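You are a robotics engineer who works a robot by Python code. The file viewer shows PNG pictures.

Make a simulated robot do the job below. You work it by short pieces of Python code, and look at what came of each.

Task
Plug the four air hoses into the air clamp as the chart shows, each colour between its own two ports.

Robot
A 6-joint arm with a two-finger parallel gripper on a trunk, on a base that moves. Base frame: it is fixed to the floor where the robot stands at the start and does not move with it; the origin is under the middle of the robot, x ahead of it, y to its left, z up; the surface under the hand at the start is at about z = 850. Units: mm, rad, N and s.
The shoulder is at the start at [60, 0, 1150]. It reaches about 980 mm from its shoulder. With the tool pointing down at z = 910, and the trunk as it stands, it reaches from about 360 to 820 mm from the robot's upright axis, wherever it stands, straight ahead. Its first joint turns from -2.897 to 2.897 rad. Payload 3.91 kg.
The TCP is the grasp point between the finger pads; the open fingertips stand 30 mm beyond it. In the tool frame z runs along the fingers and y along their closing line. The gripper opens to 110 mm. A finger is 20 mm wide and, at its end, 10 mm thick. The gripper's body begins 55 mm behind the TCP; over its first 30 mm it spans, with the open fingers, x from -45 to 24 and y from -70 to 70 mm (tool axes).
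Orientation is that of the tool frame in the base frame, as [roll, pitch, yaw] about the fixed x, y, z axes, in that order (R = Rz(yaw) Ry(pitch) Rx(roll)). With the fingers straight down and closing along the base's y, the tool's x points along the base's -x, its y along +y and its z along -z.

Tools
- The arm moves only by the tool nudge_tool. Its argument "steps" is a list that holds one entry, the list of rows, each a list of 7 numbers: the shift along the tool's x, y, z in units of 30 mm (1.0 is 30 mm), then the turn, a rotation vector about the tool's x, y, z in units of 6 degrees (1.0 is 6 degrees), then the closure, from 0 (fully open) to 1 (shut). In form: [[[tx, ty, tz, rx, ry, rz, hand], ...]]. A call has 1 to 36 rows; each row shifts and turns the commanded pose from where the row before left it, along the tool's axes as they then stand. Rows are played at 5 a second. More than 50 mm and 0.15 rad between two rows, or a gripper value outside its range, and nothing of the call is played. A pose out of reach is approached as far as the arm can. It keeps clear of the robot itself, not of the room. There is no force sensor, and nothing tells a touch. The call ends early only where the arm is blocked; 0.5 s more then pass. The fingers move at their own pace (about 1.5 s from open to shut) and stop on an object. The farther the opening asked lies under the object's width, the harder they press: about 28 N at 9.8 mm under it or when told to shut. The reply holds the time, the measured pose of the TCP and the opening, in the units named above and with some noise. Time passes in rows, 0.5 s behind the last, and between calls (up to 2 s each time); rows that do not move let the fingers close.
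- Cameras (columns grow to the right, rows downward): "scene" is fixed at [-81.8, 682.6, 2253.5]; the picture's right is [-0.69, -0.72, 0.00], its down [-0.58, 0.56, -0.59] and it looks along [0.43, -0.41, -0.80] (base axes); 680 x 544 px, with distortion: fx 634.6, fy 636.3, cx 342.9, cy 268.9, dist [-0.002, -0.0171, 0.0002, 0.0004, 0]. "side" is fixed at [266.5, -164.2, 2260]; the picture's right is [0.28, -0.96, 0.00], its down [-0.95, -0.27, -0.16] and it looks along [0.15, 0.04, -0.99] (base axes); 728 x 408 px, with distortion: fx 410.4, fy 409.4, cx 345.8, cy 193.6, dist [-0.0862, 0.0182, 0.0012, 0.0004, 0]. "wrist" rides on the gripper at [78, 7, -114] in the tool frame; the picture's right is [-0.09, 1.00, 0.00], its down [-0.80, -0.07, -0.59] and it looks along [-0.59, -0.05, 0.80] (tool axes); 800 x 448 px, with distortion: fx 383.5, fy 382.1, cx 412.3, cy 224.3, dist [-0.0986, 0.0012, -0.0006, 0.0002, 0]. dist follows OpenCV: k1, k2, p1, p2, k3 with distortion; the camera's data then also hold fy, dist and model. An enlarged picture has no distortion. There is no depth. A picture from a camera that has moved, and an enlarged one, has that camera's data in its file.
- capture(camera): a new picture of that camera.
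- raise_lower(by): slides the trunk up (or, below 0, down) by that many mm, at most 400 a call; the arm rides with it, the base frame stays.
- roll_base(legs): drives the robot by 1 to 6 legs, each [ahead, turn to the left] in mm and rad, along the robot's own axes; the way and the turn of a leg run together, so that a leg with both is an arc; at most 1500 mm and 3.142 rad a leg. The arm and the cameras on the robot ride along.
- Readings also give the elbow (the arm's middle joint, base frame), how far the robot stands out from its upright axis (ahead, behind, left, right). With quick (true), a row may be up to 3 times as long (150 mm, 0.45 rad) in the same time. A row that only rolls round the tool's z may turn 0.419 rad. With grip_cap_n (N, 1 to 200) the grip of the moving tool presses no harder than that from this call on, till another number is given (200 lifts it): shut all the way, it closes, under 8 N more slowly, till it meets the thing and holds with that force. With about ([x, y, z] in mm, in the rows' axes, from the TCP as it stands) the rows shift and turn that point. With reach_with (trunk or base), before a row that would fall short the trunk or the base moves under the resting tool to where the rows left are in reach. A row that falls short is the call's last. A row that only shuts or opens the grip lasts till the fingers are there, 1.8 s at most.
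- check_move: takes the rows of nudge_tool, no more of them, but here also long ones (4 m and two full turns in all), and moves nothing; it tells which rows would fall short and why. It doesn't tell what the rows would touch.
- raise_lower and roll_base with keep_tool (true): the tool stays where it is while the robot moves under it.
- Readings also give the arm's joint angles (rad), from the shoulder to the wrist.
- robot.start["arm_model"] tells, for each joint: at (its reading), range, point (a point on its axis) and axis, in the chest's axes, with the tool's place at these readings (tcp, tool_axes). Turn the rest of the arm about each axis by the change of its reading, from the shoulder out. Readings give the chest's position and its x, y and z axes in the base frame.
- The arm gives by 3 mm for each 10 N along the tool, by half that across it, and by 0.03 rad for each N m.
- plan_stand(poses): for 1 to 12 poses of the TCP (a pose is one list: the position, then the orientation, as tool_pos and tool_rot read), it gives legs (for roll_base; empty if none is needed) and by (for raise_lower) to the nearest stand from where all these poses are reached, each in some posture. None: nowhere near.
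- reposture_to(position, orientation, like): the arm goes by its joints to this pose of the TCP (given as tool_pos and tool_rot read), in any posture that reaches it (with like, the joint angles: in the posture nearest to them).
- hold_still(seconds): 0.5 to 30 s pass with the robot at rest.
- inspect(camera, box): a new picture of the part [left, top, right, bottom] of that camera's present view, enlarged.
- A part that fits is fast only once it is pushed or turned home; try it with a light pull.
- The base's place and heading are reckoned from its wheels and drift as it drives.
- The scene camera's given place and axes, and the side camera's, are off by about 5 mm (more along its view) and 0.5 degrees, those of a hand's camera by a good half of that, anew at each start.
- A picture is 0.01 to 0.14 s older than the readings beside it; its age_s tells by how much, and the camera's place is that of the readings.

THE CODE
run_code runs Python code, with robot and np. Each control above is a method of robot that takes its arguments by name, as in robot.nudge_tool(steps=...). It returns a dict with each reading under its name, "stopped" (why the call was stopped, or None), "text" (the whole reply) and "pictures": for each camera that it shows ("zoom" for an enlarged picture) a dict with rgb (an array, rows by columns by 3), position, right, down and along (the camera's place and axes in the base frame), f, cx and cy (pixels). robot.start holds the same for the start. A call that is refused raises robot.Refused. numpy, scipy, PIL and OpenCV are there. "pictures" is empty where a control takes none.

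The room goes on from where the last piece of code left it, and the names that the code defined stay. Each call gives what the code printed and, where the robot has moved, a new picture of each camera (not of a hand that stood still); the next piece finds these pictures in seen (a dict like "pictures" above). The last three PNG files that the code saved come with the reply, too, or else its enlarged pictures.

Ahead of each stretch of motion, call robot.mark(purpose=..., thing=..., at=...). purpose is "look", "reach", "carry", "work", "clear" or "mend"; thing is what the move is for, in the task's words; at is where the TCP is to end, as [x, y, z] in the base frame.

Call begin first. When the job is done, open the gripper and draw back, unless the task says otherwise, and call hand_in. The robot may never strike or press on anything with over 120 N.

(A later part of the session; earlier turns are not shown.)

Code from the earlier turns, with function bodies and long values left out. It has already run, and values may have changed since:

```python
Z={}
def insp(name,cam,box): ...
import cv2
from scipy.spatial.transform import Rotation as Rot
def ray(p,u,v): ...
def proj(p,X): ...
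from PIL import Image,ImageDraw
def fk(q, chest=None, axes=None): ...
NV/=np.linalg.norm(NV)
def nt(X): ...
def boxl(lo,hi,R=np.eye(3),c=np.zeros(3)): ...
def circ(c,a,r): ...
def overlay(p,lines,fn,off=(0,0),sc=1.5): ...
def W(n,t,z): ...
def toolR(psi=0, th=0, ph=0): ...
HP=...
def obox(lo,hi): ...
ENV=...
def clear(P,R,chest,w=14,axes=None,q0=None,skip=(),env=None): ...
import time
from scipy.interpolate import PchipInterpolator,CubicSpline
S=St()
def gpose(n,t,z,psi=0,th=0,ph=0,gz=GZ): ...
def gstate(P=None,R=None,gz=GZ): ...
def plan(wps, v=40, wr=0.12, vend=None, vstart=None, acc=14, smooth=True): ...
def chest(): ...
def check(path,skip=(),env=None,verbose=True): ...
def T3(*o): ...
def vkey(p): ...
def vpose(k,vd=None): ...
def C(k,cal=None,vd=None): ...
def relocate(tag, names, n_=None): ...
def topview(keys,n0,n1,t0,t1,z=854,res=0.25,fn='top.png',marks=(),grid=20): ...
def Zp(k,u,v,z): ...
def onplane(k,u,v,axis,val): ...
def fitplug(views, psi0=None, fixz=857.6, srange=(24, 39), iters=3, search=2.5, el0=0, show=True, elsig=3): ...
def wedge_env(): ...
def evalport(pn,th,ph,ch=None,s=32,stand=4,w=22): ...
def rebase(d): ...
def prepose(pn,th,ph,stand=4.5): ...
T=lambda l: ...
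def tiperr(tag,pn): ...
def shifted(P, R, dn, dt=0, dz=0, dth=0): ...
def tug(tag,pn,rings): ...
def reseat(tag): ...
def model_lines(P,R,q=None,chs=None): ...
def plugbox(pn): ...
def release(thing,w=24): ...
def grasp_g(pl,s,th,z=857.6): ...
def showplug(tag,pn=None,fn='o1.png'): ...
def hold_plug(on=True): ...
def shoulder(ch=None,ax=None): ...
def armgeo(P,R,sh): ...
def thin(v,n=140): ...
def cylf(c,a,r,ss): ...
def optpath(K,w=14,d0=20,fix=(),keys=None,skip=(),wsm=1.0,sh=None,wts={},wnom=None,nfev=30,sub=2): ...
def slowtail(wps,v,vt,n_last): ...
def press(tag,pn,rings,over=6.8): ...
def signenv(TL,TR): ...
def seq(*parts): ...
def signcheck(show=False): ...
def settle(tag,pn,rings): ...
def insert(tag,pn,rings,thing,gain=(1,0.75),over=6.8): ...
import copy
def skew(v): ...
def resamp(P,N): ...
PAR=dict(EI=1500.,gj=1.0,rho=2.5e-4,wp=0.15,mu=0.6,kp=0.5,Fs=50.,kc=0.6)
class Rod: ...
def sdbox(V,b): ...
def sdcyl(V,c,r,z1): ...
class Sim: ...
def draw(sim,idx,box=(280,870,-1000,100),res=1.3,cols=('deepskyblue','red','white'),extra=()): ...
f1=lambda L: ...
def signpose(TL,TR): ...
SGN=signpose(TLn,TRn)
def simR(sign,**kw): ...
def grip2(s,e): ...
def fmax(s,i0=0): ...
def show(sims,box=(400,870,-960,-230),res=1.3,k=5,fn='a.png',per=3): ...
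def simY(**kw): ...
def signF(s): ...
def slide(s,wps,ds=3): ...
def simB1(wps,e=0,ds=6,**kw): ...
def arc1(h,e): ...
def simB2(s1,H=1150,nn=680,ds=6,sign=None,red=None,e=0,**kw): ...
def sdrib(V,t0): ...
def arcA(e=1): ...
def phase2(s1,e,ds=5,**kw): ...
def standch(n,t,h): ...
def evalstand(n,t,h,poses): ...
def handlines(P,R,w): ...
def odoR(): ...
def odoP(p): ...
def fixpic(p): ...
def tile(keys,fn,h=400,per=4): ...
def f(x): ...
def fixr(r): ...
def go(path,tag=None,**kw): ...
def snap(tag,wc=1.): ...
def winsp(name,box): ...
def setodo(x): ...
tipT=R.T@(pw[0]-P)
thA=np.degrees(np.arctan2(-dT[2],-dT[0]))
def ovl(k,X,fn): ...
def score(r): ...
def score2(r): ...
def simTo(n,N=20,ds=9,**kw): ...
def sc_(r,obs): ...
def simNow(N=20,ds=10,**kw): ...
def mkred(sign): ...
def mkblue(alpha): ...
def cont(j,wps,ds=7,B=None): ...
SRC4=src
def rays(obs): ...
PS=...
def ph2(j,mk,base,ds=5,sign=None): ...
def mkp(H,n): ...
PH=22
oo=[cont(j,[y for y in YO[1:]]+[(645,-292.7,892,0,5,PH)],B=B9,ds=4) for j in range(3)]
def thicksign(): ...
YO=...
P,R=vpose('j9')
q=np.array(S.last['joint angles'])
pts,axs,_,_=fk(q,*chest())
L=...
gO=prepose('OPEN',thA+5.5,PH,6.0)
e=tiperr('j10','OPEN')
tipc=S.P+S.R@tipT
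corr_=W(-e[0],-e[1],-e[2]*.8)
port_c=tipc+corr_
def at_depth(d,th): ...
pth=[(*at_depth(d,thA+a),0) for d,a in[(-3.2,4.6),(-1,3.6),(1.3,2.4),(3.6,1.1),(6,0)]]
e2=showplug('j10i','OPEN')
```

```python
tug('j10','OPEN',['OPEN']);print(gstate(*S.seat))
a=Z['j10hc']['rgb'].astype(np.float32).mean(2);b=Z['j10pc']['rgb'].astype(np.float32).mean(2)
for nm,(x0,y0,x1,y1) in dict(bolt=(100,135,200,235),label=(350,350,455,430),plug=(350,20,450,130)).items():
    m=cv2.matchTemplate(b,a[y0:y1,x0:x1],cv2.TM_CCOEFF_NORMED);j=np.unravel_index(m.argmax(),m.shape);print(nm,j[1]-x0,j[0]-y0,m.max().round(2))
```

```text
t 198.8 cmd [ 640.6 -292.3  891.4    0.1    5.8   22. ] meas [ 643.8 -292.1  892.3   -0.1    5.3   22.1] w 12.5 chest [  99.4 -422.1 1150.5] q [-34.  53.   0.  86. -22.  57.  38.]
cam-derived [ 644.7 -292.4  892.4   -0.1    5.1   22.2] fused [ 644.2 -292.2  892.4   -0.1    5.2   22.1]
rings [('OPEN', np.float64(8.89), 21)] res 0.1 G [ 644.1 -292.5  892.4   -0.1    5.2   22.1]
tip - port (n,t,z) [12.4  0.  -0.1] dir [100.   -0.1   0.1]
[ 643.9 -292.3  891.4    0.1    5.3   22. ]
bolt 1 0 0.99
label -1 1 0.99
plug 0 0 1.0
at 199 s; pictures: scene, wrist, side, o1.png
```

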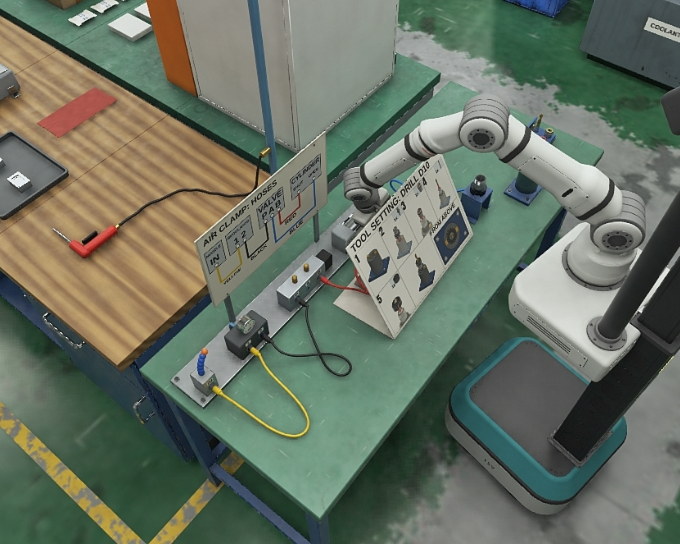

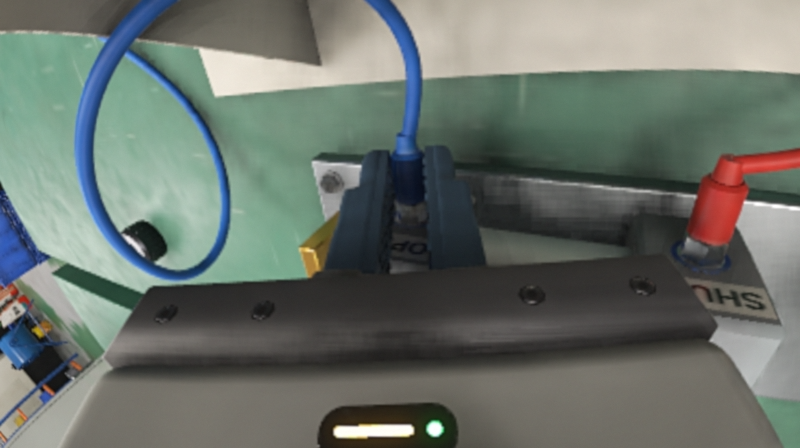

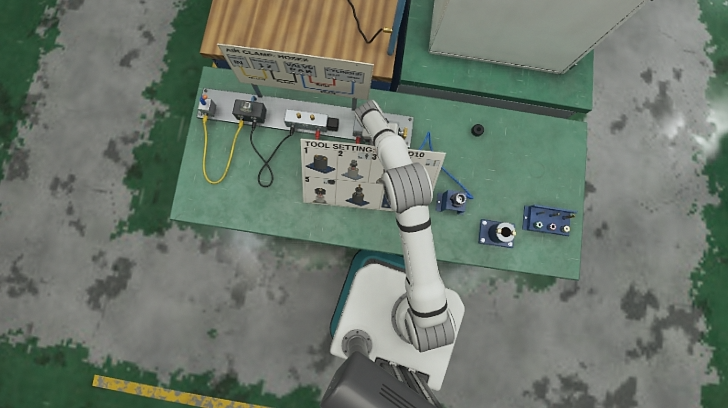

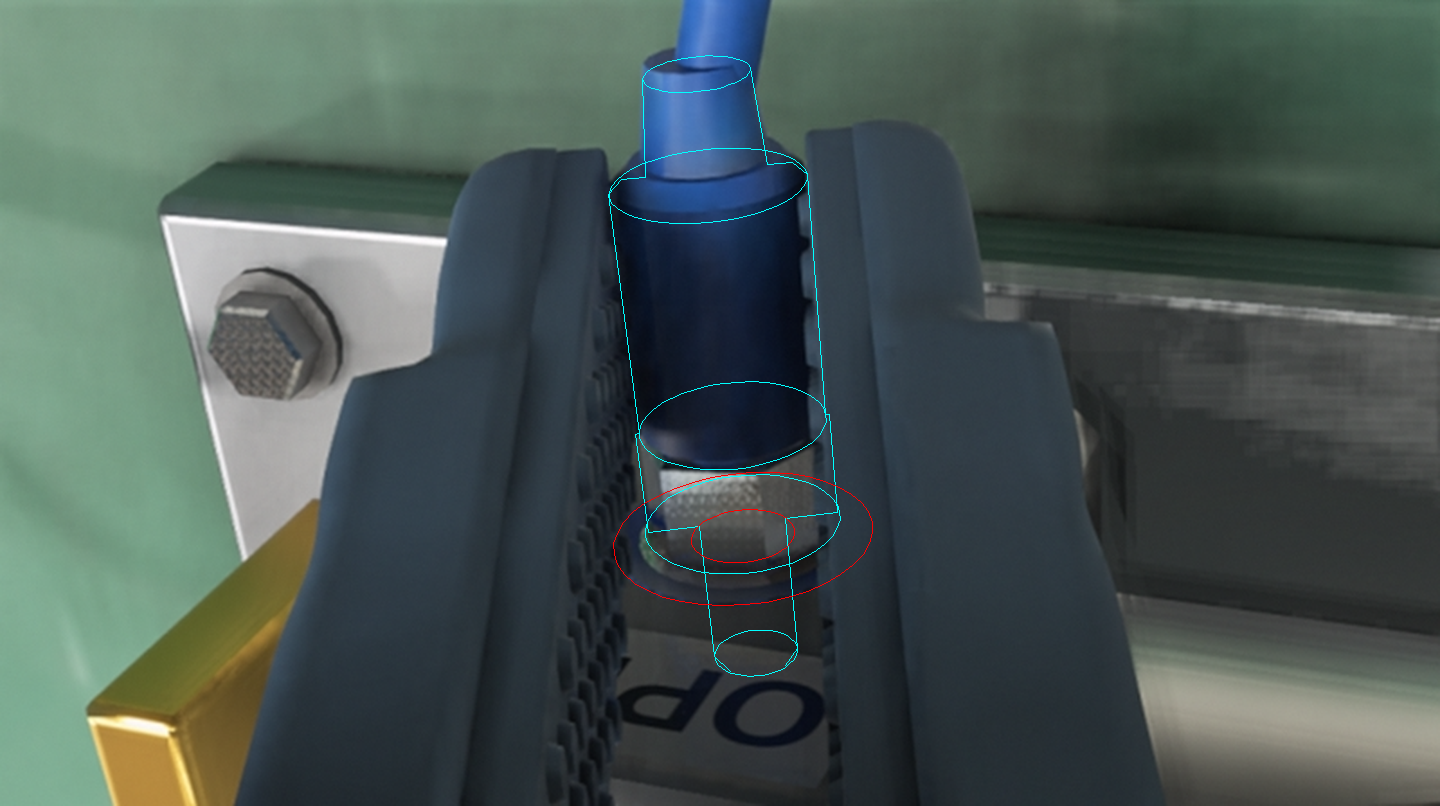

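```python
insp('d_k','side',[440,175,490,211]);insp('s_k','scene',[445,150,505,198]);insp('v2h','side',[385,110,505,215]);tile(['d_k','s_k','v2h'],'a.png',per=2)
```

```text
a.png cell 728 545
at 199 s; pictures: a.png
```

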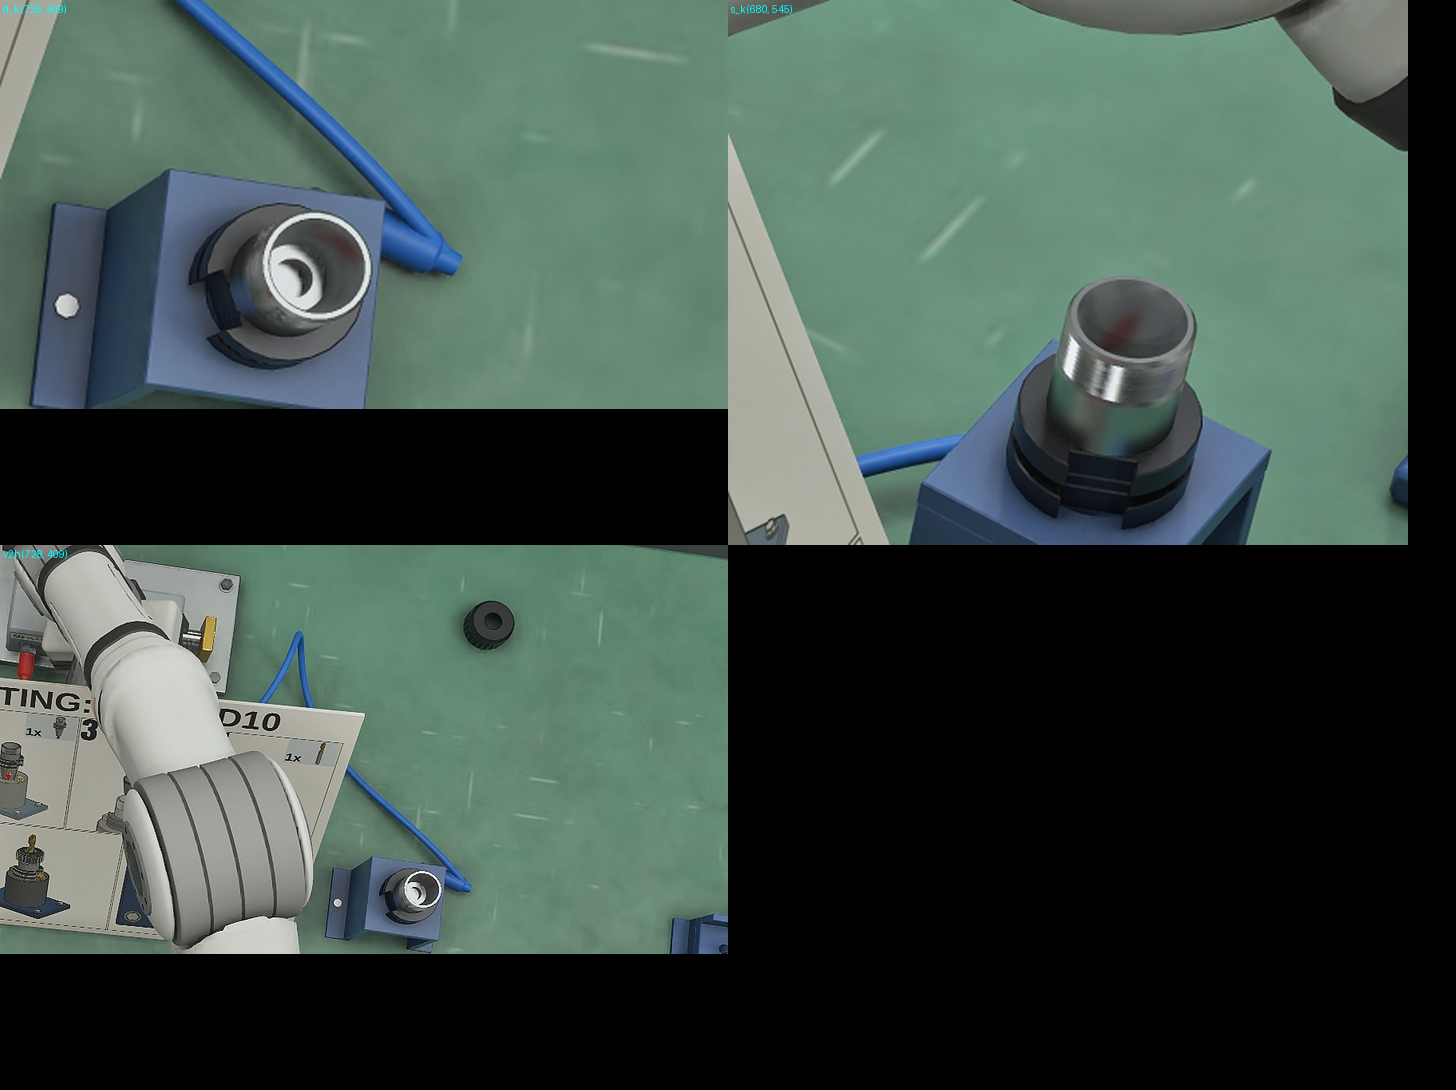

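```python
bk=Zp('d_k',460,263,857.5);tb=Zp('d_k',312,189,856.5);d_=tb-bk;hd=np.degrees(np.arctan2(d_[1],d_[0]));gG=bk+16*d_/np.linalg.norm(d_);print(tb,bk,hd,np.linalg.norm(d_))
o13=np.array([(263,156),(285,125),(299,88),(303,125),(311,162),(348,223),(400,270),(445,317)],float)
o14=np.array([(412,120),(414,70),(398,25),(375,2),(165,3),(120,45),(90,105),(81,160),(95,215),(135,258),(180,275),(215,250),(226,195),(205,130),(165,80),(130,52)],float)
o15=np.array([(140,465),(185,450),(230,443)],float)
OBS_=[('v2h',o13),('j10p',o14),('s_k',o15)]
PAR.update(PS[1]);s=copy.deepcopy(oo[1]);s.sign=SGN.copy();s.signfix=SGN.copy();r=s.rods[0];keep=(r.ge,r.off);g1=r.grip(0);r.off=np.diag([-1.,-1,1]);g1[4]=0;h1=g1[3]+((hd-g1[3]+180)%360-180);s.move(r,g1,[(*gG[:2],857.5,h1,0,0)],ds=4);r.ge,r.off=keep
sc=lambda:sc_(r,(('v2h',o13,.9),('j10p',o14,.5),('s_k',o15,.27)))
print(sc());s.guide=rays(OBS_);s.vel=None;s.settle(25);print(sc());print(r.X().round());s.guide=[];s.settle(10);print(sc(),s.F);r.fix.pop(0);r.r[:2]=[3.3,7];s.settle(10);s.rec();print(sc(),r.X()[:2].round());B10=s
ovl('j10p',r.X(),'a.png');ovl('v2h',r.X(),'b.png')
print('stand corners',[Zp('j6c',*uv,z) for uv,z in[((234,131),854),((88,361),854),((362,205),854)]],T3(('d_k',385,201),('s_k',327,340)),T3(('d_k',170,169),('s_k',191,484)),'holder top',T3(('d_k',318,266),('s_k',403,320)))
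```

```text
[ 526.9 -562.6  856.5] [ 510.5 -609.8  857.5] 70.78672270046897 49.98907334548683
14.108204550690784
3.4932835697392153
[[ 527. -563.  857.]
 [ 510. -610.  857.]
 [ 522. -592.  866.]
 [ 536. -573.  868.]
 [ 549. -555.  867.]
 [ 563. -537.  863.]
 [ 577. -519.  858.]
 [ 592. -502.  855.]
 [ 608. -485.  853.]
 [ 625. -469.  855.]
 [ 642. -454.  859.]
 [ 659. -441.  866.]
 [ 677. -430.  877.]
 [ 691. -422.  893.]
 [ 696. -417.  915.]
 [ 687. -415.  936.]
 [ 670. -411.  951.]
 [ 650. -405.  959.]
 [ 629. -395.  963.]
 [ 609. -383.  964.]
 [ 592. -369.  961.]
 [ 577. -352.  954.]
 [ 567. -334.  943.]
 [ 563. -316.  929.]
 [ 569. -300.  914.]
 [ 585. -290.  900.]
 [ 607. -287.  893.]
 [ 629. -293.  892.]
 [ 679. -293.  892.]]
6.008329399375942 {'end01': array([ 0.1,  0.1, -0.2]), 'end00': array([-0. ,  0. , -0.1]), 'tab': array([-0.,  0., -0.]), 'srib2': array([-0.1, -0.1,  0. ]), 'self': array([ 0., -0.,  0.])}
6.216149734203751 [[ 526. -562.  857.]
 [ 511. -610.  857.]]
stand corners [array([ 511.8, -579.1,  854. ]), array([ 511.7, -484.5,  854. ]), array([ 448.2, -579.2,  854. ])] (array([ 511.6, -564.9,  929.5]), array([0.2, 0.2])) (array([ 512.6, -501.8,  928.1]), array([0.3, 0.3])) holder top (array([ 480.5, -533.6,  981.1]), array([0.2, 0.2]))
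at 199 s; pictures: a.png, b.png
```

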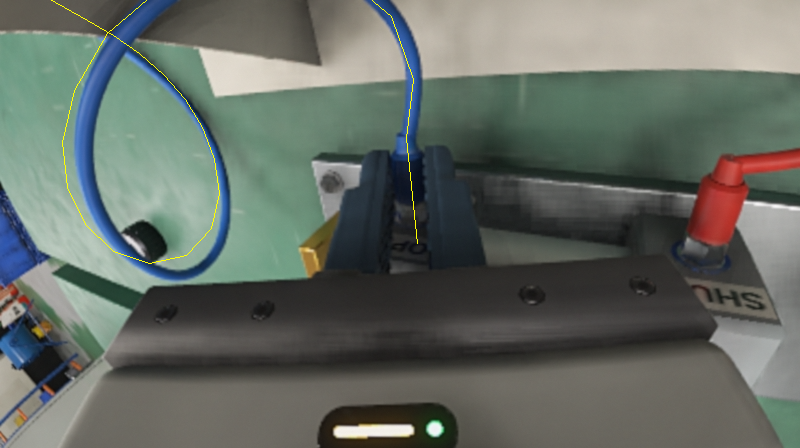

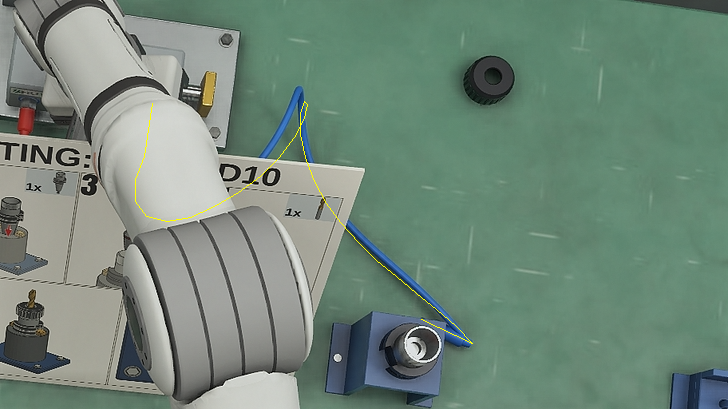

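```python
PAR.update(EI=800,wp=.045,mu=.05,gj=.7,kp=.02);t0=time.time()
def field(route):
    s=copy.deepcopy(B10);s.log=[];s.signfix=SGN.copy();r=s.rods[0];g=r.grip(0);r.off=np.diag([-1.,-1,1]);r.r[:5]=-50;r.w[:5]=0;g=np.r_[r.X()[1],0,0,0]+[16,0,0,0,0,0];r.aim(g);r.R[0]=r.fix[0][1];r.p=r.fix[0][0]+[50,0,0];s.vel=None;s.settle(5);ix_=[]
    for n,t in route:
        g=s.move(r,g,[(n+16,t,857.5,0,0,0)],ds=5);s.vel=None;s.settle(8);s.rec();ix_.append(len(s.log)-1);print((n,t),(s.F['end00']*1000).round(),[k for k in s.F if k[:3] not in('end','tab','sel')])
    return draw(s,ix_,box=(400,870,-760,-230),res=1.)
ims=[field([(510,-610),(490,-620),(470,-640),(520,-660),(570,-640),(600,-580),(650,-600),(700,-540),(760,-500),(800,-450),(830,-420)]),field([(540,-580),(570,-530),(600,-480),(640,-470),(700,-460),(760,-430)])]
Image.fromarray(np.hstack([np.array(i) for i in ims])).save('a.png');print(time.time()-t0)
```

```text
(510, -610) [ -7.  19. -27.] ['srib2']
(490, -620) [ -1.  27. -26.] ['srib2']
(470, -640) [  9.  40. -25.] ['srib2']
(520, -660) [ -0.  40. -27.] ['srib2']
(570, -640) [-12.  22. -30.] ['srib2']
(600, -580) [  4. -84. -60.] ['sboard', 'splate', 'srib2']
(650, -600) [ 41. -10. -27.] ['splate', 'srib2']
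(700, -540) [ 59.  -4. -28.] ['stand', 'splate', 'srib2']
(760, -500) [25. 13.  6.] ['stand', 'splate', 'srib2']
(800, -450) [ -2.  13. -16.] ['splate', 'srib2']
(830, -420) [-42.   6. -18.] ['splate', 'srib2']
(540, -580) [-19.   2. -33.] ['srib2']
(570, -530) [  37. -214. -122.] ['sboard', 'srib2']
(600, -480) [ 63. -93.  11.] ['sboard', 'splate', 'srib2']
(640, -470) [ 66. -71.  55.] ['sboard', 'splate', 'srib2']
(700, -460) [ 40. -32.  22.] ['sboard', 'splate', 'srib2']
(760, -430) [-442.   80.  153.] ['sboard', 'splate', 'srib2']
20.060546875
at 199 s; pictures: a.png
```

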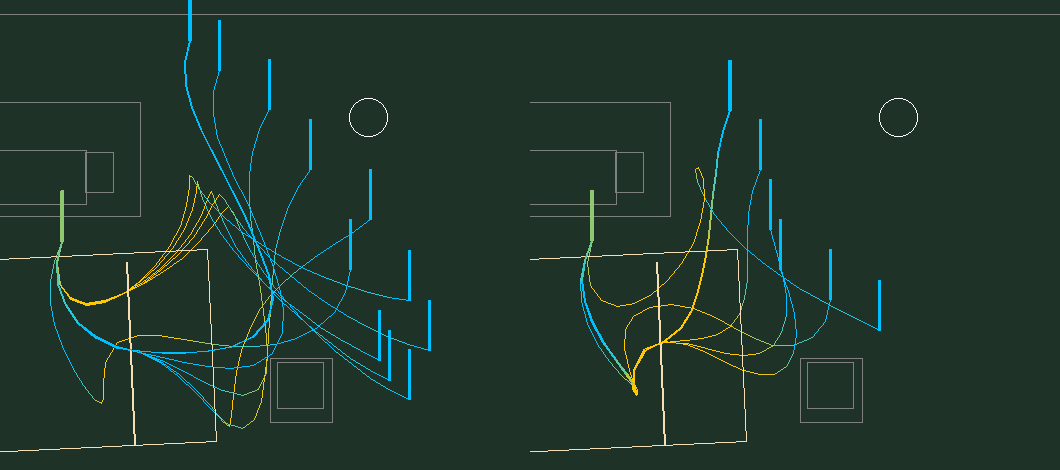

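```python
src=SRC4.replace("nb=1 if e==0 else r.n-1","nb={0:1,1:r.n-1}.get(e,e)").replace("i=0 if e==0 else r.n-1","i={0:0,1:r.n-1}.get(e,e)");_d={};exec(src,globals(),_d);Sim.step=_d['step'];SRC5=src
def hosemove(base,i,wps,ds=3,**kw):
    PAR.update(kw);s=copy.deepcopy(base);s.log=[];s.signfix=SGN.copy();r=s.rods[0];s.vel=None;s.rec();p0=r.X()[i].copy();R0=r.R[i].copy();X=np.array([[0,0,0,0]]+[list(w) for w in wps],float);c=np.r_[0,np.cumsum(np.linalg.norm(np.diff(X,axis=0),axis=1))];f=PchipInterpolator(c,X)
    for u in np.linspace(0,c[-1],int(c[-1]/ds)+2):
        y=f(u);r.fix[i]=(p0+y[:3],Rot.from_euler('z',y[3],degrees=True).as_matrix()@R0);s.step();s.rec()
    a=r.plug(0).round();r.fix.pop(i);s.vel=None;s.settle(25);s.rec();print(kw,'laid',a,'after release',r.plug(0).round(),fmax(s));return s
t0=time.time();oh=[]
for wps in([(8,-8,40,0),(25,-35,80,5),(38,-30,50,8),(48,0,0,10)],[(15,-12,40,4),(35,-45,75,10),(48,-38,45,14),(55,-12,0,16)]):
    for mu in(.3,.45,.7):oh.append(hosemove(B10,5,wps,mu=mu,EI=800,wp=.045,gj=.7,kp=.05))
print(time.time()-t0);show(oh,k=6,box=(430,760,-720,-250),res=.85,per=3)
```

```text
{'mu': 0.3, 'EI': 800, 'wp': 0.045, 'gj': 0.7, 'kp': 0.05} laid [ 556. -626.  857. -132.    1.] after release [ 549. -616.  857.  -62.    2.] {'end01': 0.17, 'end00': 0.02, 'srib2': 0.17, 'end05': 0.08}
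{'mu': 0.45, 'EI': 800, 'wp': 0.045, 'gj': 0.7, 'kp': 0.05} laid [ 557. -627.  857. -128.    1.] after release [ 554. -624.  857.  -62.    2.] {'end01': 0.17, 'end00': 0.02, 'srib2': 0.18, 'end05': 0.09}
{'mu': 0.7, 'EI': 800, 'wp': 0.045, 'gj': 0.7, 'kp': 0.05} laid [ 558. -628.  857. -124.    1.] after release [ 560. -628.  857.  -76.    2.] {'end01': 0.18, 'end00': 0.02, 'srib2': 0.19, 'end05': 0.05}
{'mu': 0.3, 'EI': 800, 'wp': 0.045, 'gj': 0.7, 'kp': 0.05} laid [ 571. -642.  857. -132.    1.] after release [ 561. -632.  857.  -56.    2.] {'end01': 0.17, 'end00': 0.02, 'srib2': 0.17, 'end05': 0.07}
{'mu': 0.45, 'EI': 800, 'wp': 0.045, 'gj': 0.7, 'kp': 0.05} laid [ 571. -643.  857. -128.    1.] after release [ 568. -639.  857.  -65.    2.] {'end01': 0.17, 'end00': 0.02, 'srib2': 0.18, 'end05': 0.04}
{'mu': 0.7, 'EI': 800, 'wp': 0.045, 'gj': 0.7, 'kp': 0.05} laid [ 574. -644.  857. -125.    1.] after release [ 574. -643.  857.  -81.    2.] {'end01': 0.18, 'end00': 0.02, 'srib2': 0.19, 'end05': 0.04}
31.37992811203003
at 199 s; pictures: a.png
```

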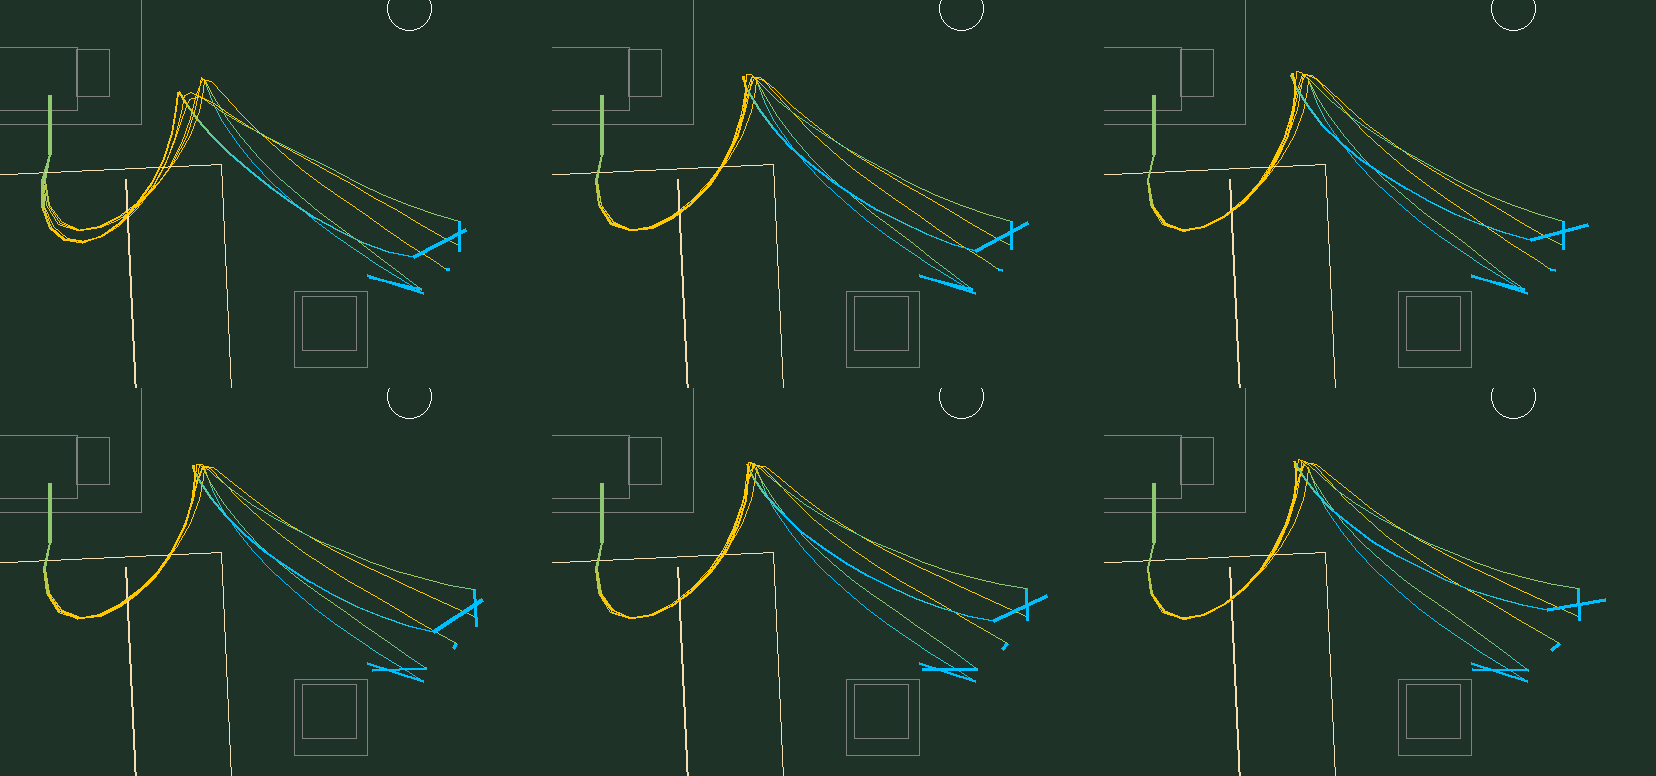

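```python
hold_plug(False);ENV['plugO']=obox((630,-301,884),(666,-285,900));ENV['archB']=obox((560,-425,850),(705,-330,968));ENV['holder']=obox((457,-557,850),(504,-510,983));ENV['stand']=obox((448,-565,850),(512,-501,930))
gs=gstate(*S.seat)
K=[gs,(639,-288,908,1,12,20),(633,-290,940,10,24,12),(636,-305,985,32,28,3),(652,-350,1025,52,20,-2),(660,-440,1030,55,8,-8),(620,-510,985,52,5,-10),(578,-524,905,50,4,-8)]
YR=optpath(K,w=24,d0=24,keys=['signT','chart','cyl','rodend','rib2','archB','holder','stand'],wts={('finger','cyl'):.5,('body','cyl'):.7,'chart':1.3},wnom=[.06,.1,.1,.15,.1,.1],sub=3,wsm=.7)
sv=(S.P,S.R,S.w);S.P,S.R,S.w=*S.seat,24
PR=plan([(*y,24) for y in YR[1:]],v=32,wr=.13);check(PR,skip=[('finger','plugO')]);S.P,S.R,S.w=sv
for i,(p,r,w) in enumerate(PR[:8]):print(i,gstate(p,r),clear(p,r,chest()[0],24,chest()[1])[0][:3])
```

```text
[ 643.9 -292.3  891.4    0.1    5.3   22. ] [(7.8, 'finger', 'cyl'), (15.5, 'finger', 'archB'), (17.1, 'body', 'cyl')] 615
[ 640.2 -282.   921.     5.2   19.7   11.5] [(12.5, 'finger', 'cyl'), (21.2, 'wrist', 'chart'), (22.4, 'cam', 'signT')] 650
[ 640.9 -280.4  960.3   15.9   21.5    7.3] [(19.8, 'wrist', 'chart'), (22.5, 'cam', 'signT'), (25.7, 'finger', 'archB')] 652
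[ 643.5 -304.3  997.4   27.6   20.8    2.3] [(24.9, 'finger', 'archB'), (28.2, 'wrist', 'chart'), (43.5, 'cam', 'signT')] 643
[ 645.9 -358.8 1015.2   37.5   19.4   -3.8] [(38.6, 'finger', 'archB'), (42.6, 'body', 'signT'), (62.2, 'cam', 'signT')] 633
[ 639.6 -425.5 1006.1   44.2   16.5   -8.7] [(29.5, 'finger', 'archB'), (32.5, 'body', 'signT'), (54.1, 'cam', 'signT')] 617
[ 616.5 -483.2  966.1   47.9   11.4  -10.2] [(23.0, 'body', 'signT'), (36.2, 'finger', 'archB'), (44.2, 'flange', 'signT')] 580
[ 578. -524.  905.   50.    4.   -8.] [(30.8, 'body', 'holder'), (41.0, 'body', 'signT'), (42.4, 'finger', 'stand')] 522
18 rows [((6.2, 1), ('finger', 'cyl')), ((15.1, 3), ('wrist', 'chart')), ((17.0, 0), ('finger', 'archB')), ((18.2, 3), ('cam', 'sign')), ((18.2, 3), ('cam', 'signT')), ((19.3, 0), ('finger', 'rail')), ((19.3, 12), ('body', 'sign'))] q end [-0.02, 0.72, 0.0, 1.86, 0.01, 0.72, -1.06]
0 [ 643.1 -290.6  892.9    0.2    7.7   20.5] [(0.0, 'finger', 'plugO'), (6.9, 'finger', 'cyl'), (17.0, 'finger', 'archB')]
1 [ 641.7 -287.1  898.8    1.    12.7   17.4] [(-1.3, 'finger', 'plugO'), (6.2, 'finger', 'cyl'), (20.3, 'finger', 'archB')]
2 [ 640.4 -283.1  913.4    3.7   18.4   13.1] [(9.3, 'finger', 'plugO'), (10.2, 'finger', 'cyl'), (19.5, 'wrist', 'chart')]
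3 [ 640.4 -281.   937.7    9.3   20.9    9.5] [(15.1, 'wrist', 'chart'), (16.2, 'finger', 'cyl'), (18.2, 'cam', 'sign')]
4 [ 640.9 -280.4  961.    16.1   21.5    7.2] [(15.4, 'wrist', 'chart'), (22.8, 'cam', 'sign'), (22.8, 'cam', 'signT')]
5 [ 642.2 -290.   983.3   22.6   21.2    4.6] [(21.2, 'wrist', 'chart'), (22.9, 'finger', 'archB'), (31.6, 'cam', 'sign')]
6 [ 643.9 -309.2 1000.5   29.    20.7    1.6] [(26.4, 'finger', 'archB'), (29.5, 'wrist', 'chart'), (46.5, 'cam', 'sign')]
7 [ 645.4 -336.6 1011.7   34.3   20.    -1.6] [(35.9, 'finger', 'archB'), (46.3, 'body', 'sign'), (46.3, 'body', 'signT')]
at 199 s; pictures: none, as the robot has not moved
```

```python
WR=[(640,-287.5,904,0.5,11,20),(638,-286,928,5,20,11),(640,-287,962,16,21.5,6),(643.5,-308,998,28,20.8,2),(647,-360,1016,38,19,-4),(643,-428,1008,44,16,-9),(620,-486,968,48,11,-10),(579,-524,905,50,4,-8)]
sv=(S.P,S.R,S.w);S.P,S.R,S.w=*S.seat,24
PR=plan([(*y,24) for y in WR],v=32,wr=.13);check(PR,skip=[('finger','plugO')]);S.P,S.R,S.w=sv
release("blue hose");go(PR[:6])
robot.mark(purpose="reach",thing="blue hose",at=W(570,-529,882).round().tolist());go(PR[6:])
snap('k0');signcheck();winsp('k0c',[300,0,520,200]);insp('d_k','side',[425,150,495,211]);tile(['k0c','d_k'],'a.png',per=2)
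```

```text
18 rows [((8.6, 0), ('finger', 'cyl')), ((16.5, 3), ('cam', 'sign')), ((16.5, 3), ('cam', 'signT')), ((18.1, 0), ('finger', 'archB')), ((18.8, 4), ('wrist', 'chart')), ((22.7, 0), ('body', 'cyl')), ((22.9, 12), ('body', 'sign'))] q end [-0.02, 0.72, 0.0, 1.85, 0.01, 0.72, -1.06]
t 199.4 cmd [ 643.9 -292.3  891.4    0.1    5.3   22. ] meas [ 644.9 -291.   892.7   -0.1    5.3   22.1] w 23.6 chest [  98.9 -421.  1150.6] q [-34.  53.   0.  86. -22.  57.  38.]
t 201.1 cmd [ 641.6 -293.8  981.1   22.    21.3    4.1] meas [ 641.9 -292.1  979.9   21.9   21.3    4.1] w 23.6 chest [  99.2 -420.7 1150.6] q [-28.  49.   0.  78.  -6.  74.  -1.]
t 204.0 cmd [ 579. -524.  905.   50.    4.   -8.] meas [ 581.  -523.   906.1   49.9    3.8   -8.2] w 23.6 chest [  99.  -421.1 1150.6] q [ -1.  41.   0. 106.   1.  42. -61.]
cam-derived [ 579.4 -523.4  905.5   49.8    4.    -8.1] fused [ 579.8 -523.5  905.5   49.9    3.9   -8.1]
sign shift [([-0.2, -0.0], 0.99), ([22.8, 22.0], 0.37), ([-0.3, 0.1], 0.88)]
a.png cell 800 448
at 204 s; pictures: scene, wrist, side, a.png
```

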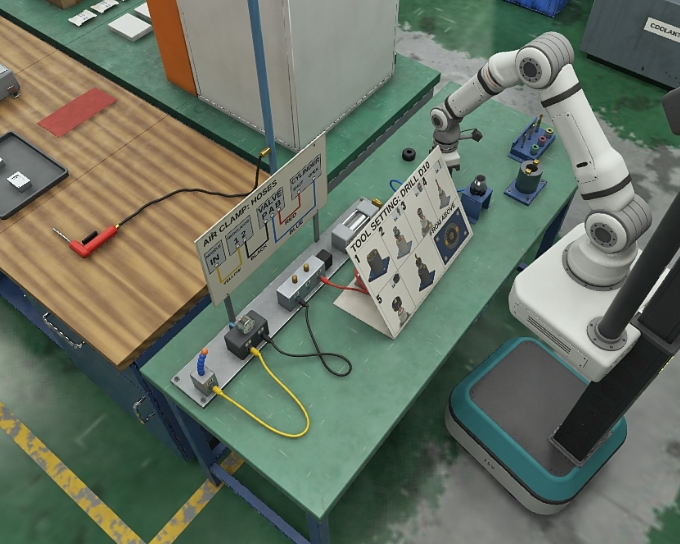

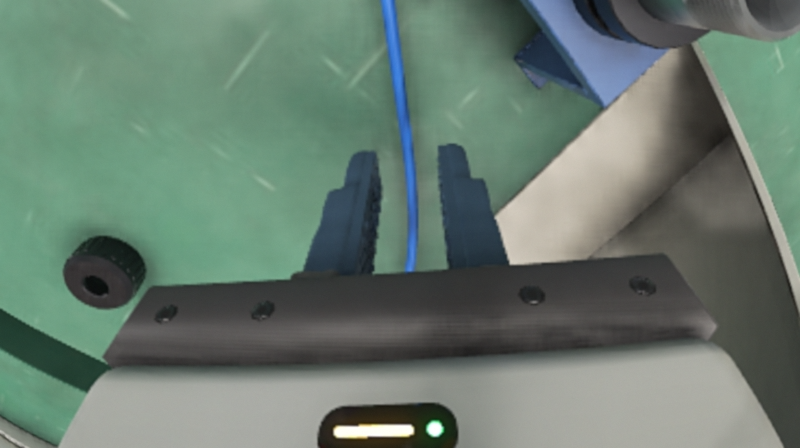

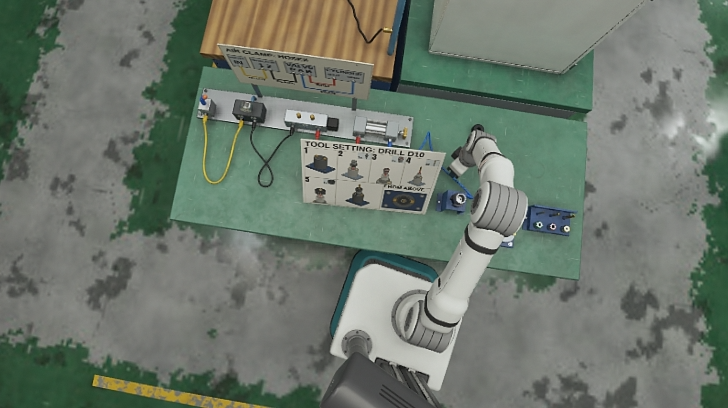

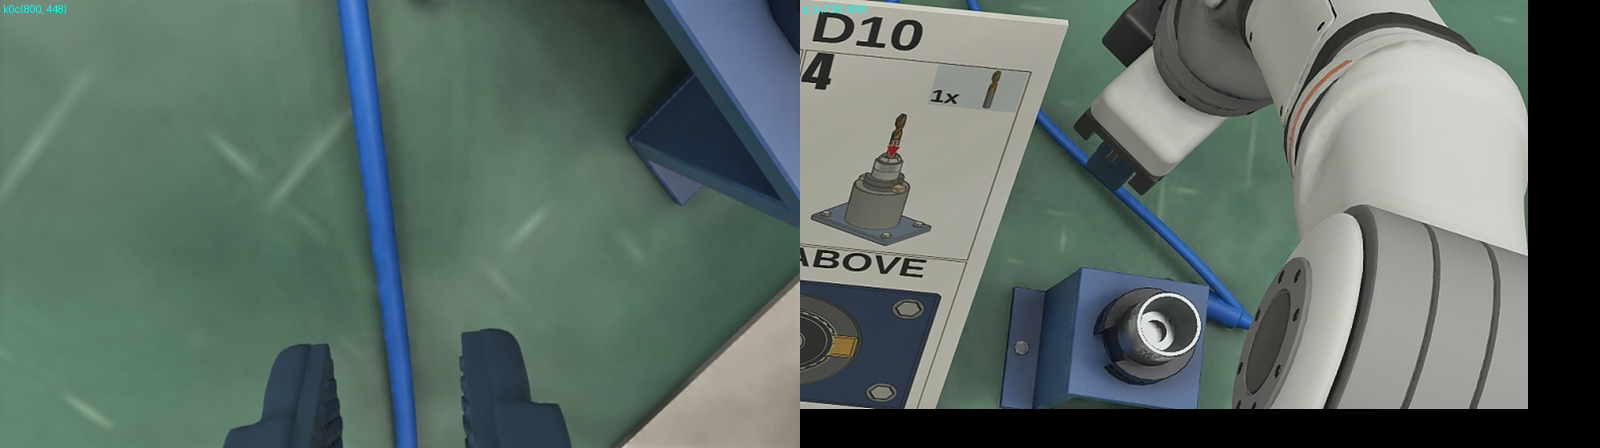

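```python
c=C('k0c');o,d1=ray(c,353,5);_,d2=ray(c,401,400);nn=np.cross(d1,d2)
for uv in[(250,122),(275,148),(330,205),(380,250),(410,283)]:
    o2_,d=ray(C('d_k'),*uv);X=o2_+d*((o-o2_)@nn)/(d@nn);print(nt(X),proj(c,X)[0].round())
im=c['rgb'].astype(float);bl=(im[...,2]-im[...,1])
for v in(10,100,200,300,400,440):
    row=bl[v-3:v+4].mean(0)[320:440];th=row.max()*.4;w=np.flatnonzero(row>th);wd=w[-1]-w[0]+1;u=320+(w[-1]+w[0])/2;o,d=ray(c,u,v);dep=6*c['f']/wd/(d@c['along']);print(v,u,wd,nt(o+d*dep),Zp('k0c',u,v,855))
```

```text
[ 600.4 -492.4  860.5] [407. 446.]
[ 588.5 -507.   860.3] [399. 380.]
[ 562.5 -538.9  860.1] [378. 212.]
[ 541.3 -565.7  866. ] [357.  41.]
[ 526.7 -583.4  864.2] [ 340. -103.]
10 352.5 30 [ 537.9 -569.4  858.9] [ 537.7 -569.1  855. ]
100 364.5 28 [ 548.1 -556.1  855.8] [ 548.1 -556.   855. ]
200 377.5 26 [ 561.2 -539.4  853.6] [ 561.1 -539.7  855. ]
300 391.5 24 [ 576.3 -519.7  851. ] [ 575.7 -521.   855. ]
400 403.0 21 [ 597.  -492.9  838.2] [ 593. -500.  855.]
440 406.5 20 [ 606.7 -481.2  834.2] [ 600.8 -491.   855. ]
at 204 s; pictures: none, as the robot has not moved
```

```python
gh=np.array([567.5,-532,857.2,52,4,-4])
p1=plan([(570,-529.5,872,51.5,4,-5,19),(*gh,18)],v=14,vend=2);check(p1,skip=[('finger','table')])
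go(p1+[(*gpose(*gh),0)]);snap('k0g')
print(S.last['width'])
wps=[(gh[0]+a,gh[1]+b,gh[2]+c,gh[3]+d,4,-4,0) for a,b,c,d in[(14,-11,40,4),(33,-43,76,10)]]
p2=plan(wps,v=14,wr=.08,vend=5);check(p2,skip=[('finger','table')])
if 4<S.last['width']<8:
    robot.mark(purpose="carry",thing="blue hose: lay its free plug clear of the tool holder",at=gpose(gh[0]+55,gh[1]-12,860,68,4,-4)[0].round().tolist())
    go(p2);insp('s_k','scene',[435,125,505,181]);insp('d_k','side',[450,145,520,200]);tile(['s_k','d_k'],'a.png',per=2)
```

```text
5 rows [((12.8, 4), ('body', 'holder')), ((14.2, 4), ('body', 'stand')), ((31.7, 4), ('cam', 'holder')), ((33.9, 4), ('finger', 'stand')), ((40.8, 4), ('flange', 'holder')), ((41.7, 0), ('body', 'sign')), ((41.7, 0), ('body', 'signT'))] q end [-0.01, 0.78, 0.0, 1.92, -0.06, 0.53, -1.03]
t 206.1 cmd [ 567.5 -532.   857.2   52.     4.    -4. ] meas [ 568.9 -531.1  858.1   52.     3.9   -4. ] w 4.9 chest [  98.9 -421.1 1150.6] q [ -1.  45.   0. 110.  -3.  30. -59.]
cam-derived [ 566.6 -532.7  856.7   52.     4.1   -4. ] fused [ 567.7 -531.9  857.3   52.     4.    -4. ]
4.9
8 rows [((15.6, 0), ('body', 'holder')), ((24.6, 0), ('body', 'stand')), ((38.4, 0), ('finger', 'stand')), ((40.0, 0), ('cam', 'holder')), ((46.4, 0), ('finger', 'holder')), ((46.6, 0), ('body', 'sign')), ((47.3, 1), ('body', 'signT'))] q end [0.05, 0.69, 0.0, 1.8, -0.07, 0.74, -1.26]
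t 208.2 cmd [ 600.5 -575.   933.2   62.     4.    -4. ] meas [ 600.6 -573.8  932.9   62.     3.6   -4. ] w 4.9 chest [  98.9 -421.  1150.6] q [  3.  40.   0. 103.  -4.  42. -73.]
a.png cell 728 545
at 210 s; pictures: scene, wrist, side, a.png
```

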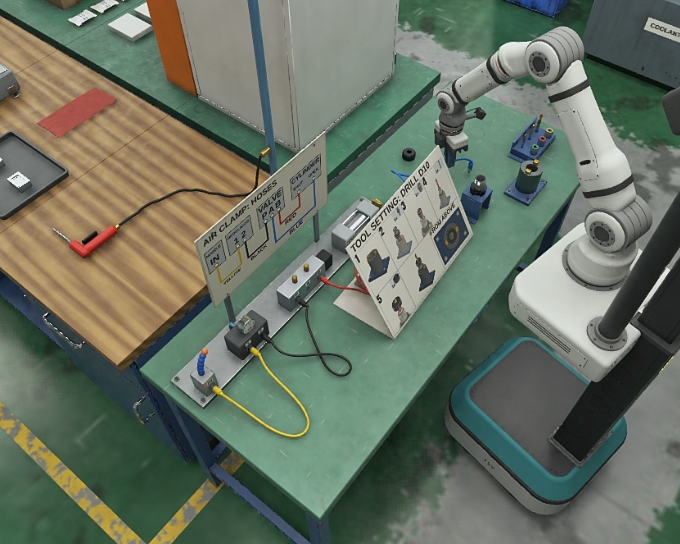

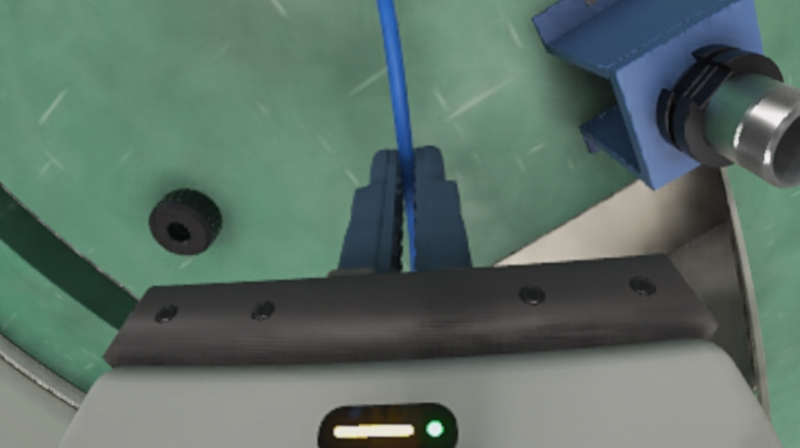

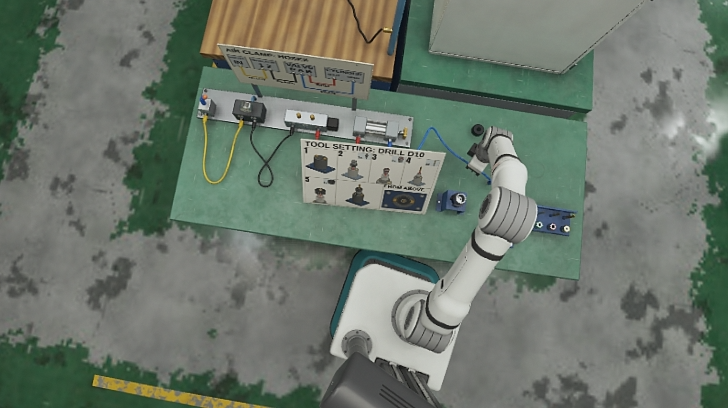

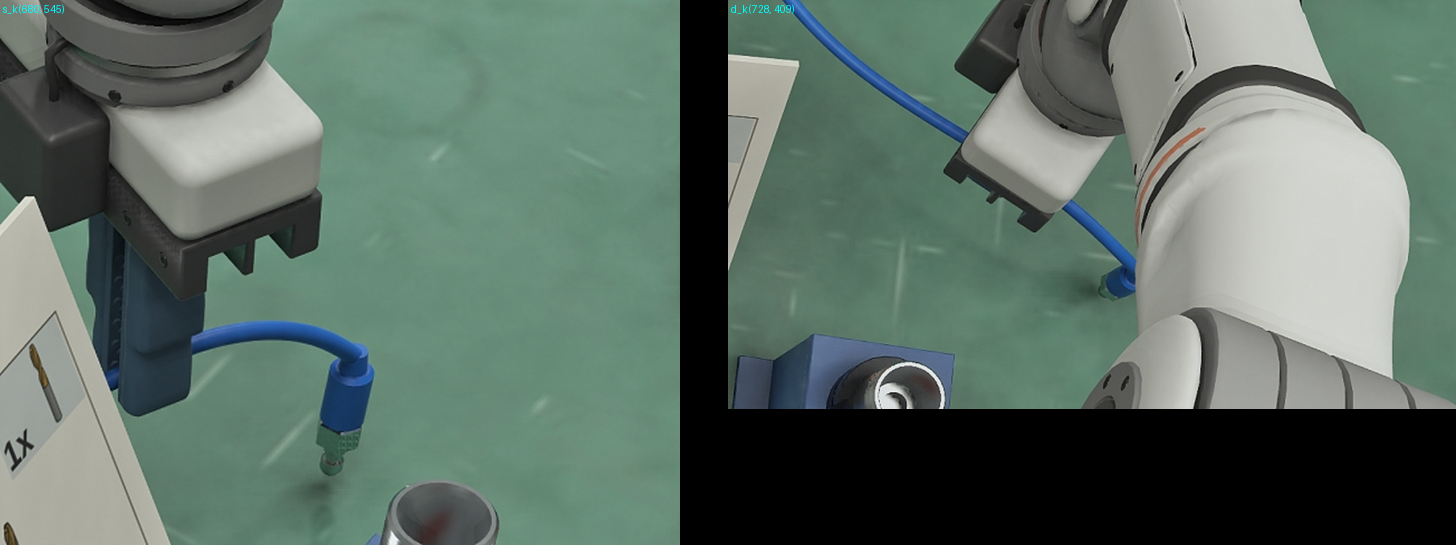

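```python
print('tip',T3(('s_k',331,465),('d_k',375,291)),'back',Zp('s_k',354,352,910))
g=gstate();wps=[(g[0]+3,g[1]+3,921,63,4,-4,0),(g[0]+11,g[1]+16,900,65,4,-4,0),(g[0]+18,g[1]+30,878,67,4,-4,0),(g[0]+22,g[1]+38,860,68,4,-4,0)]
p3=plan(wps,v=11,wr=.08,vend=3);check(p3,skip=[('finger','table')]);go(p3)
insp('s_k','scene',[435,135,505,191]);insp('d_k','side',[450,145,520,200]);tile(['s_k','d_k'],'a.png',per=2)
```

```text
tip (array([ 567.5, -653.1,  854.2]), array([0.4, 0.4])) back [ 565.  -646.3  910. ]
9 rows [((52.2, 1), ('body', 'holder')), ((54.0, 8), ('fore', 'sign')), ((54.0, 8), ('fore', 'signT')), ((56.3, 8), ('body', 'archB')), ((57.7, 8), ('wrist', 'sign')), ((57.7, 8), ('wrist', 'signT')), ((59.4, 8), ('body', 'stand'))] q end [-0.03, 0.85, 0.0, 1.74, -0.09, 0.64, -1.27]
t 212.3 cmd [ 622.5 -537.   860.    68.     4.    -4. ] meas [ 621.9 -536.4  859.    67.8    4.1   -4.1] w 4.9 chest [  98.9 -421.1 1150.7] q [ -2.  49.   0. 100.  -5.  36. -73.]
a.png cell 728 545
at 212 s; pictures: scene, wrist, side, a.png
```

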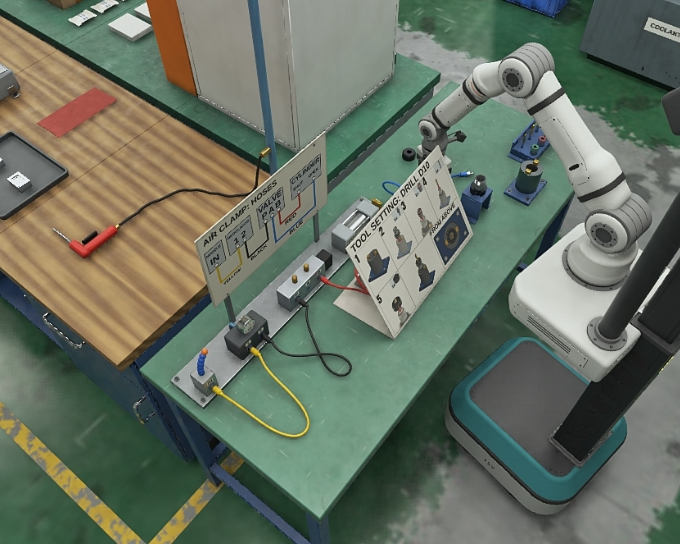

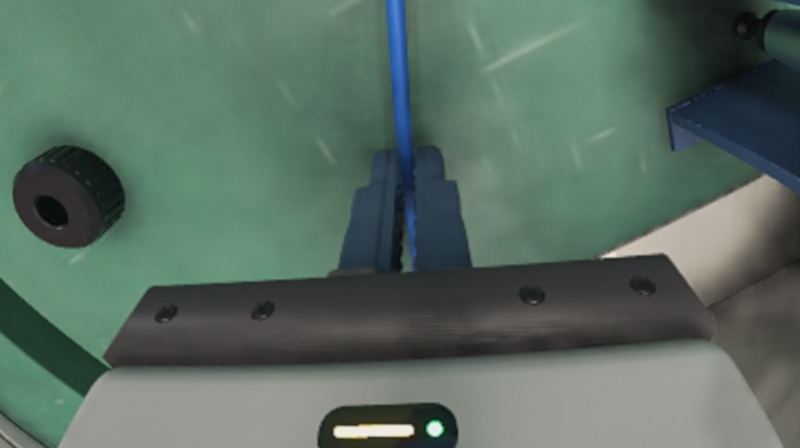

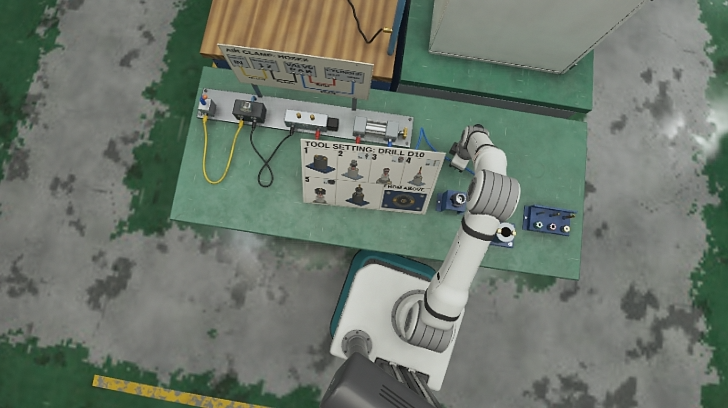

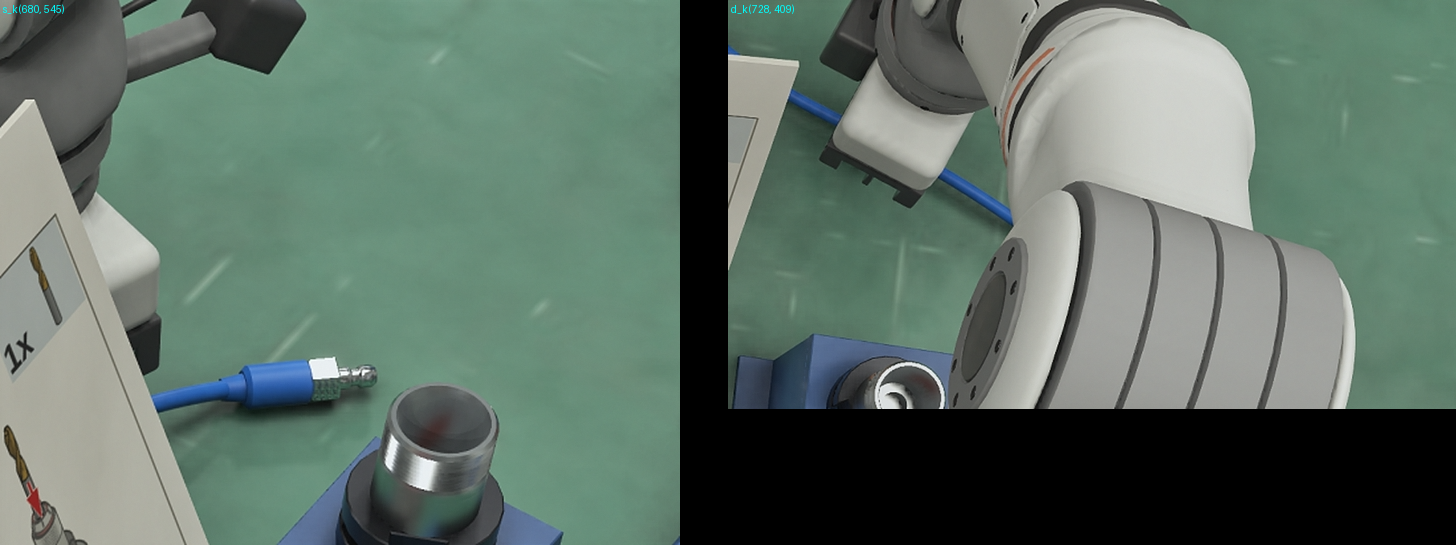

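```python
g=gstate();robot.mark(purpose="clear",thing="blue hose",at=gpose(g[0]-4,g[1]-25,920,35,5,-2)[0].round().tolist())
p=[(S.P,S.R,16)]+plan([(g[0],g[1]-2,885,64,4,-4,22),(g[0]-6,g[1]-25,920,35,5,-2,28)],v=22,wr=.13,vend=10);check(p,skip=[('finger','table')]);go(p)
insp('s_k','scene',[440,150,495,194]);insp('d_k','side',[450,145,520,200]);snap('k1w');tile(['s_k','d_k'],'a.png',per=2)
```

```text
7 rows [((54.0, 0), ('fore', 'sign')), ((54.0, 0), ('fore', 'signT')), ((56.3, 0), ('body', 'archB')), ((56.5, 1), ('wrist', 'sign')), ((56.5, 1), ('wrist', 'signT')), ((59.4, 0), ('body', 'stand')), ((65.6, 2), ('body', 'holder'))] q end [0.02, 0.74, 0.0, 1.75, -0.06, 0.74, -0.78]
t 214.7 cmd [ 616.5 -562.   920.    35.     5.    -2. ] meas [ 616.  -561.8  920.2   34.9    4.8   -2.1] w 28.2 chest [  98.9 -421.2 1150.6] q [  1.  42.   0. 101.  -3.  42. -45.]
cam-derived [ 617.  -561.2  920.9   35.     4.8   -2.1] fused [ 616.5 -561.7  920.4   35.     4.9   -2.1]
a.png cell 728 545
at 215 s; pictures: scene, wrist, side, a.png
```

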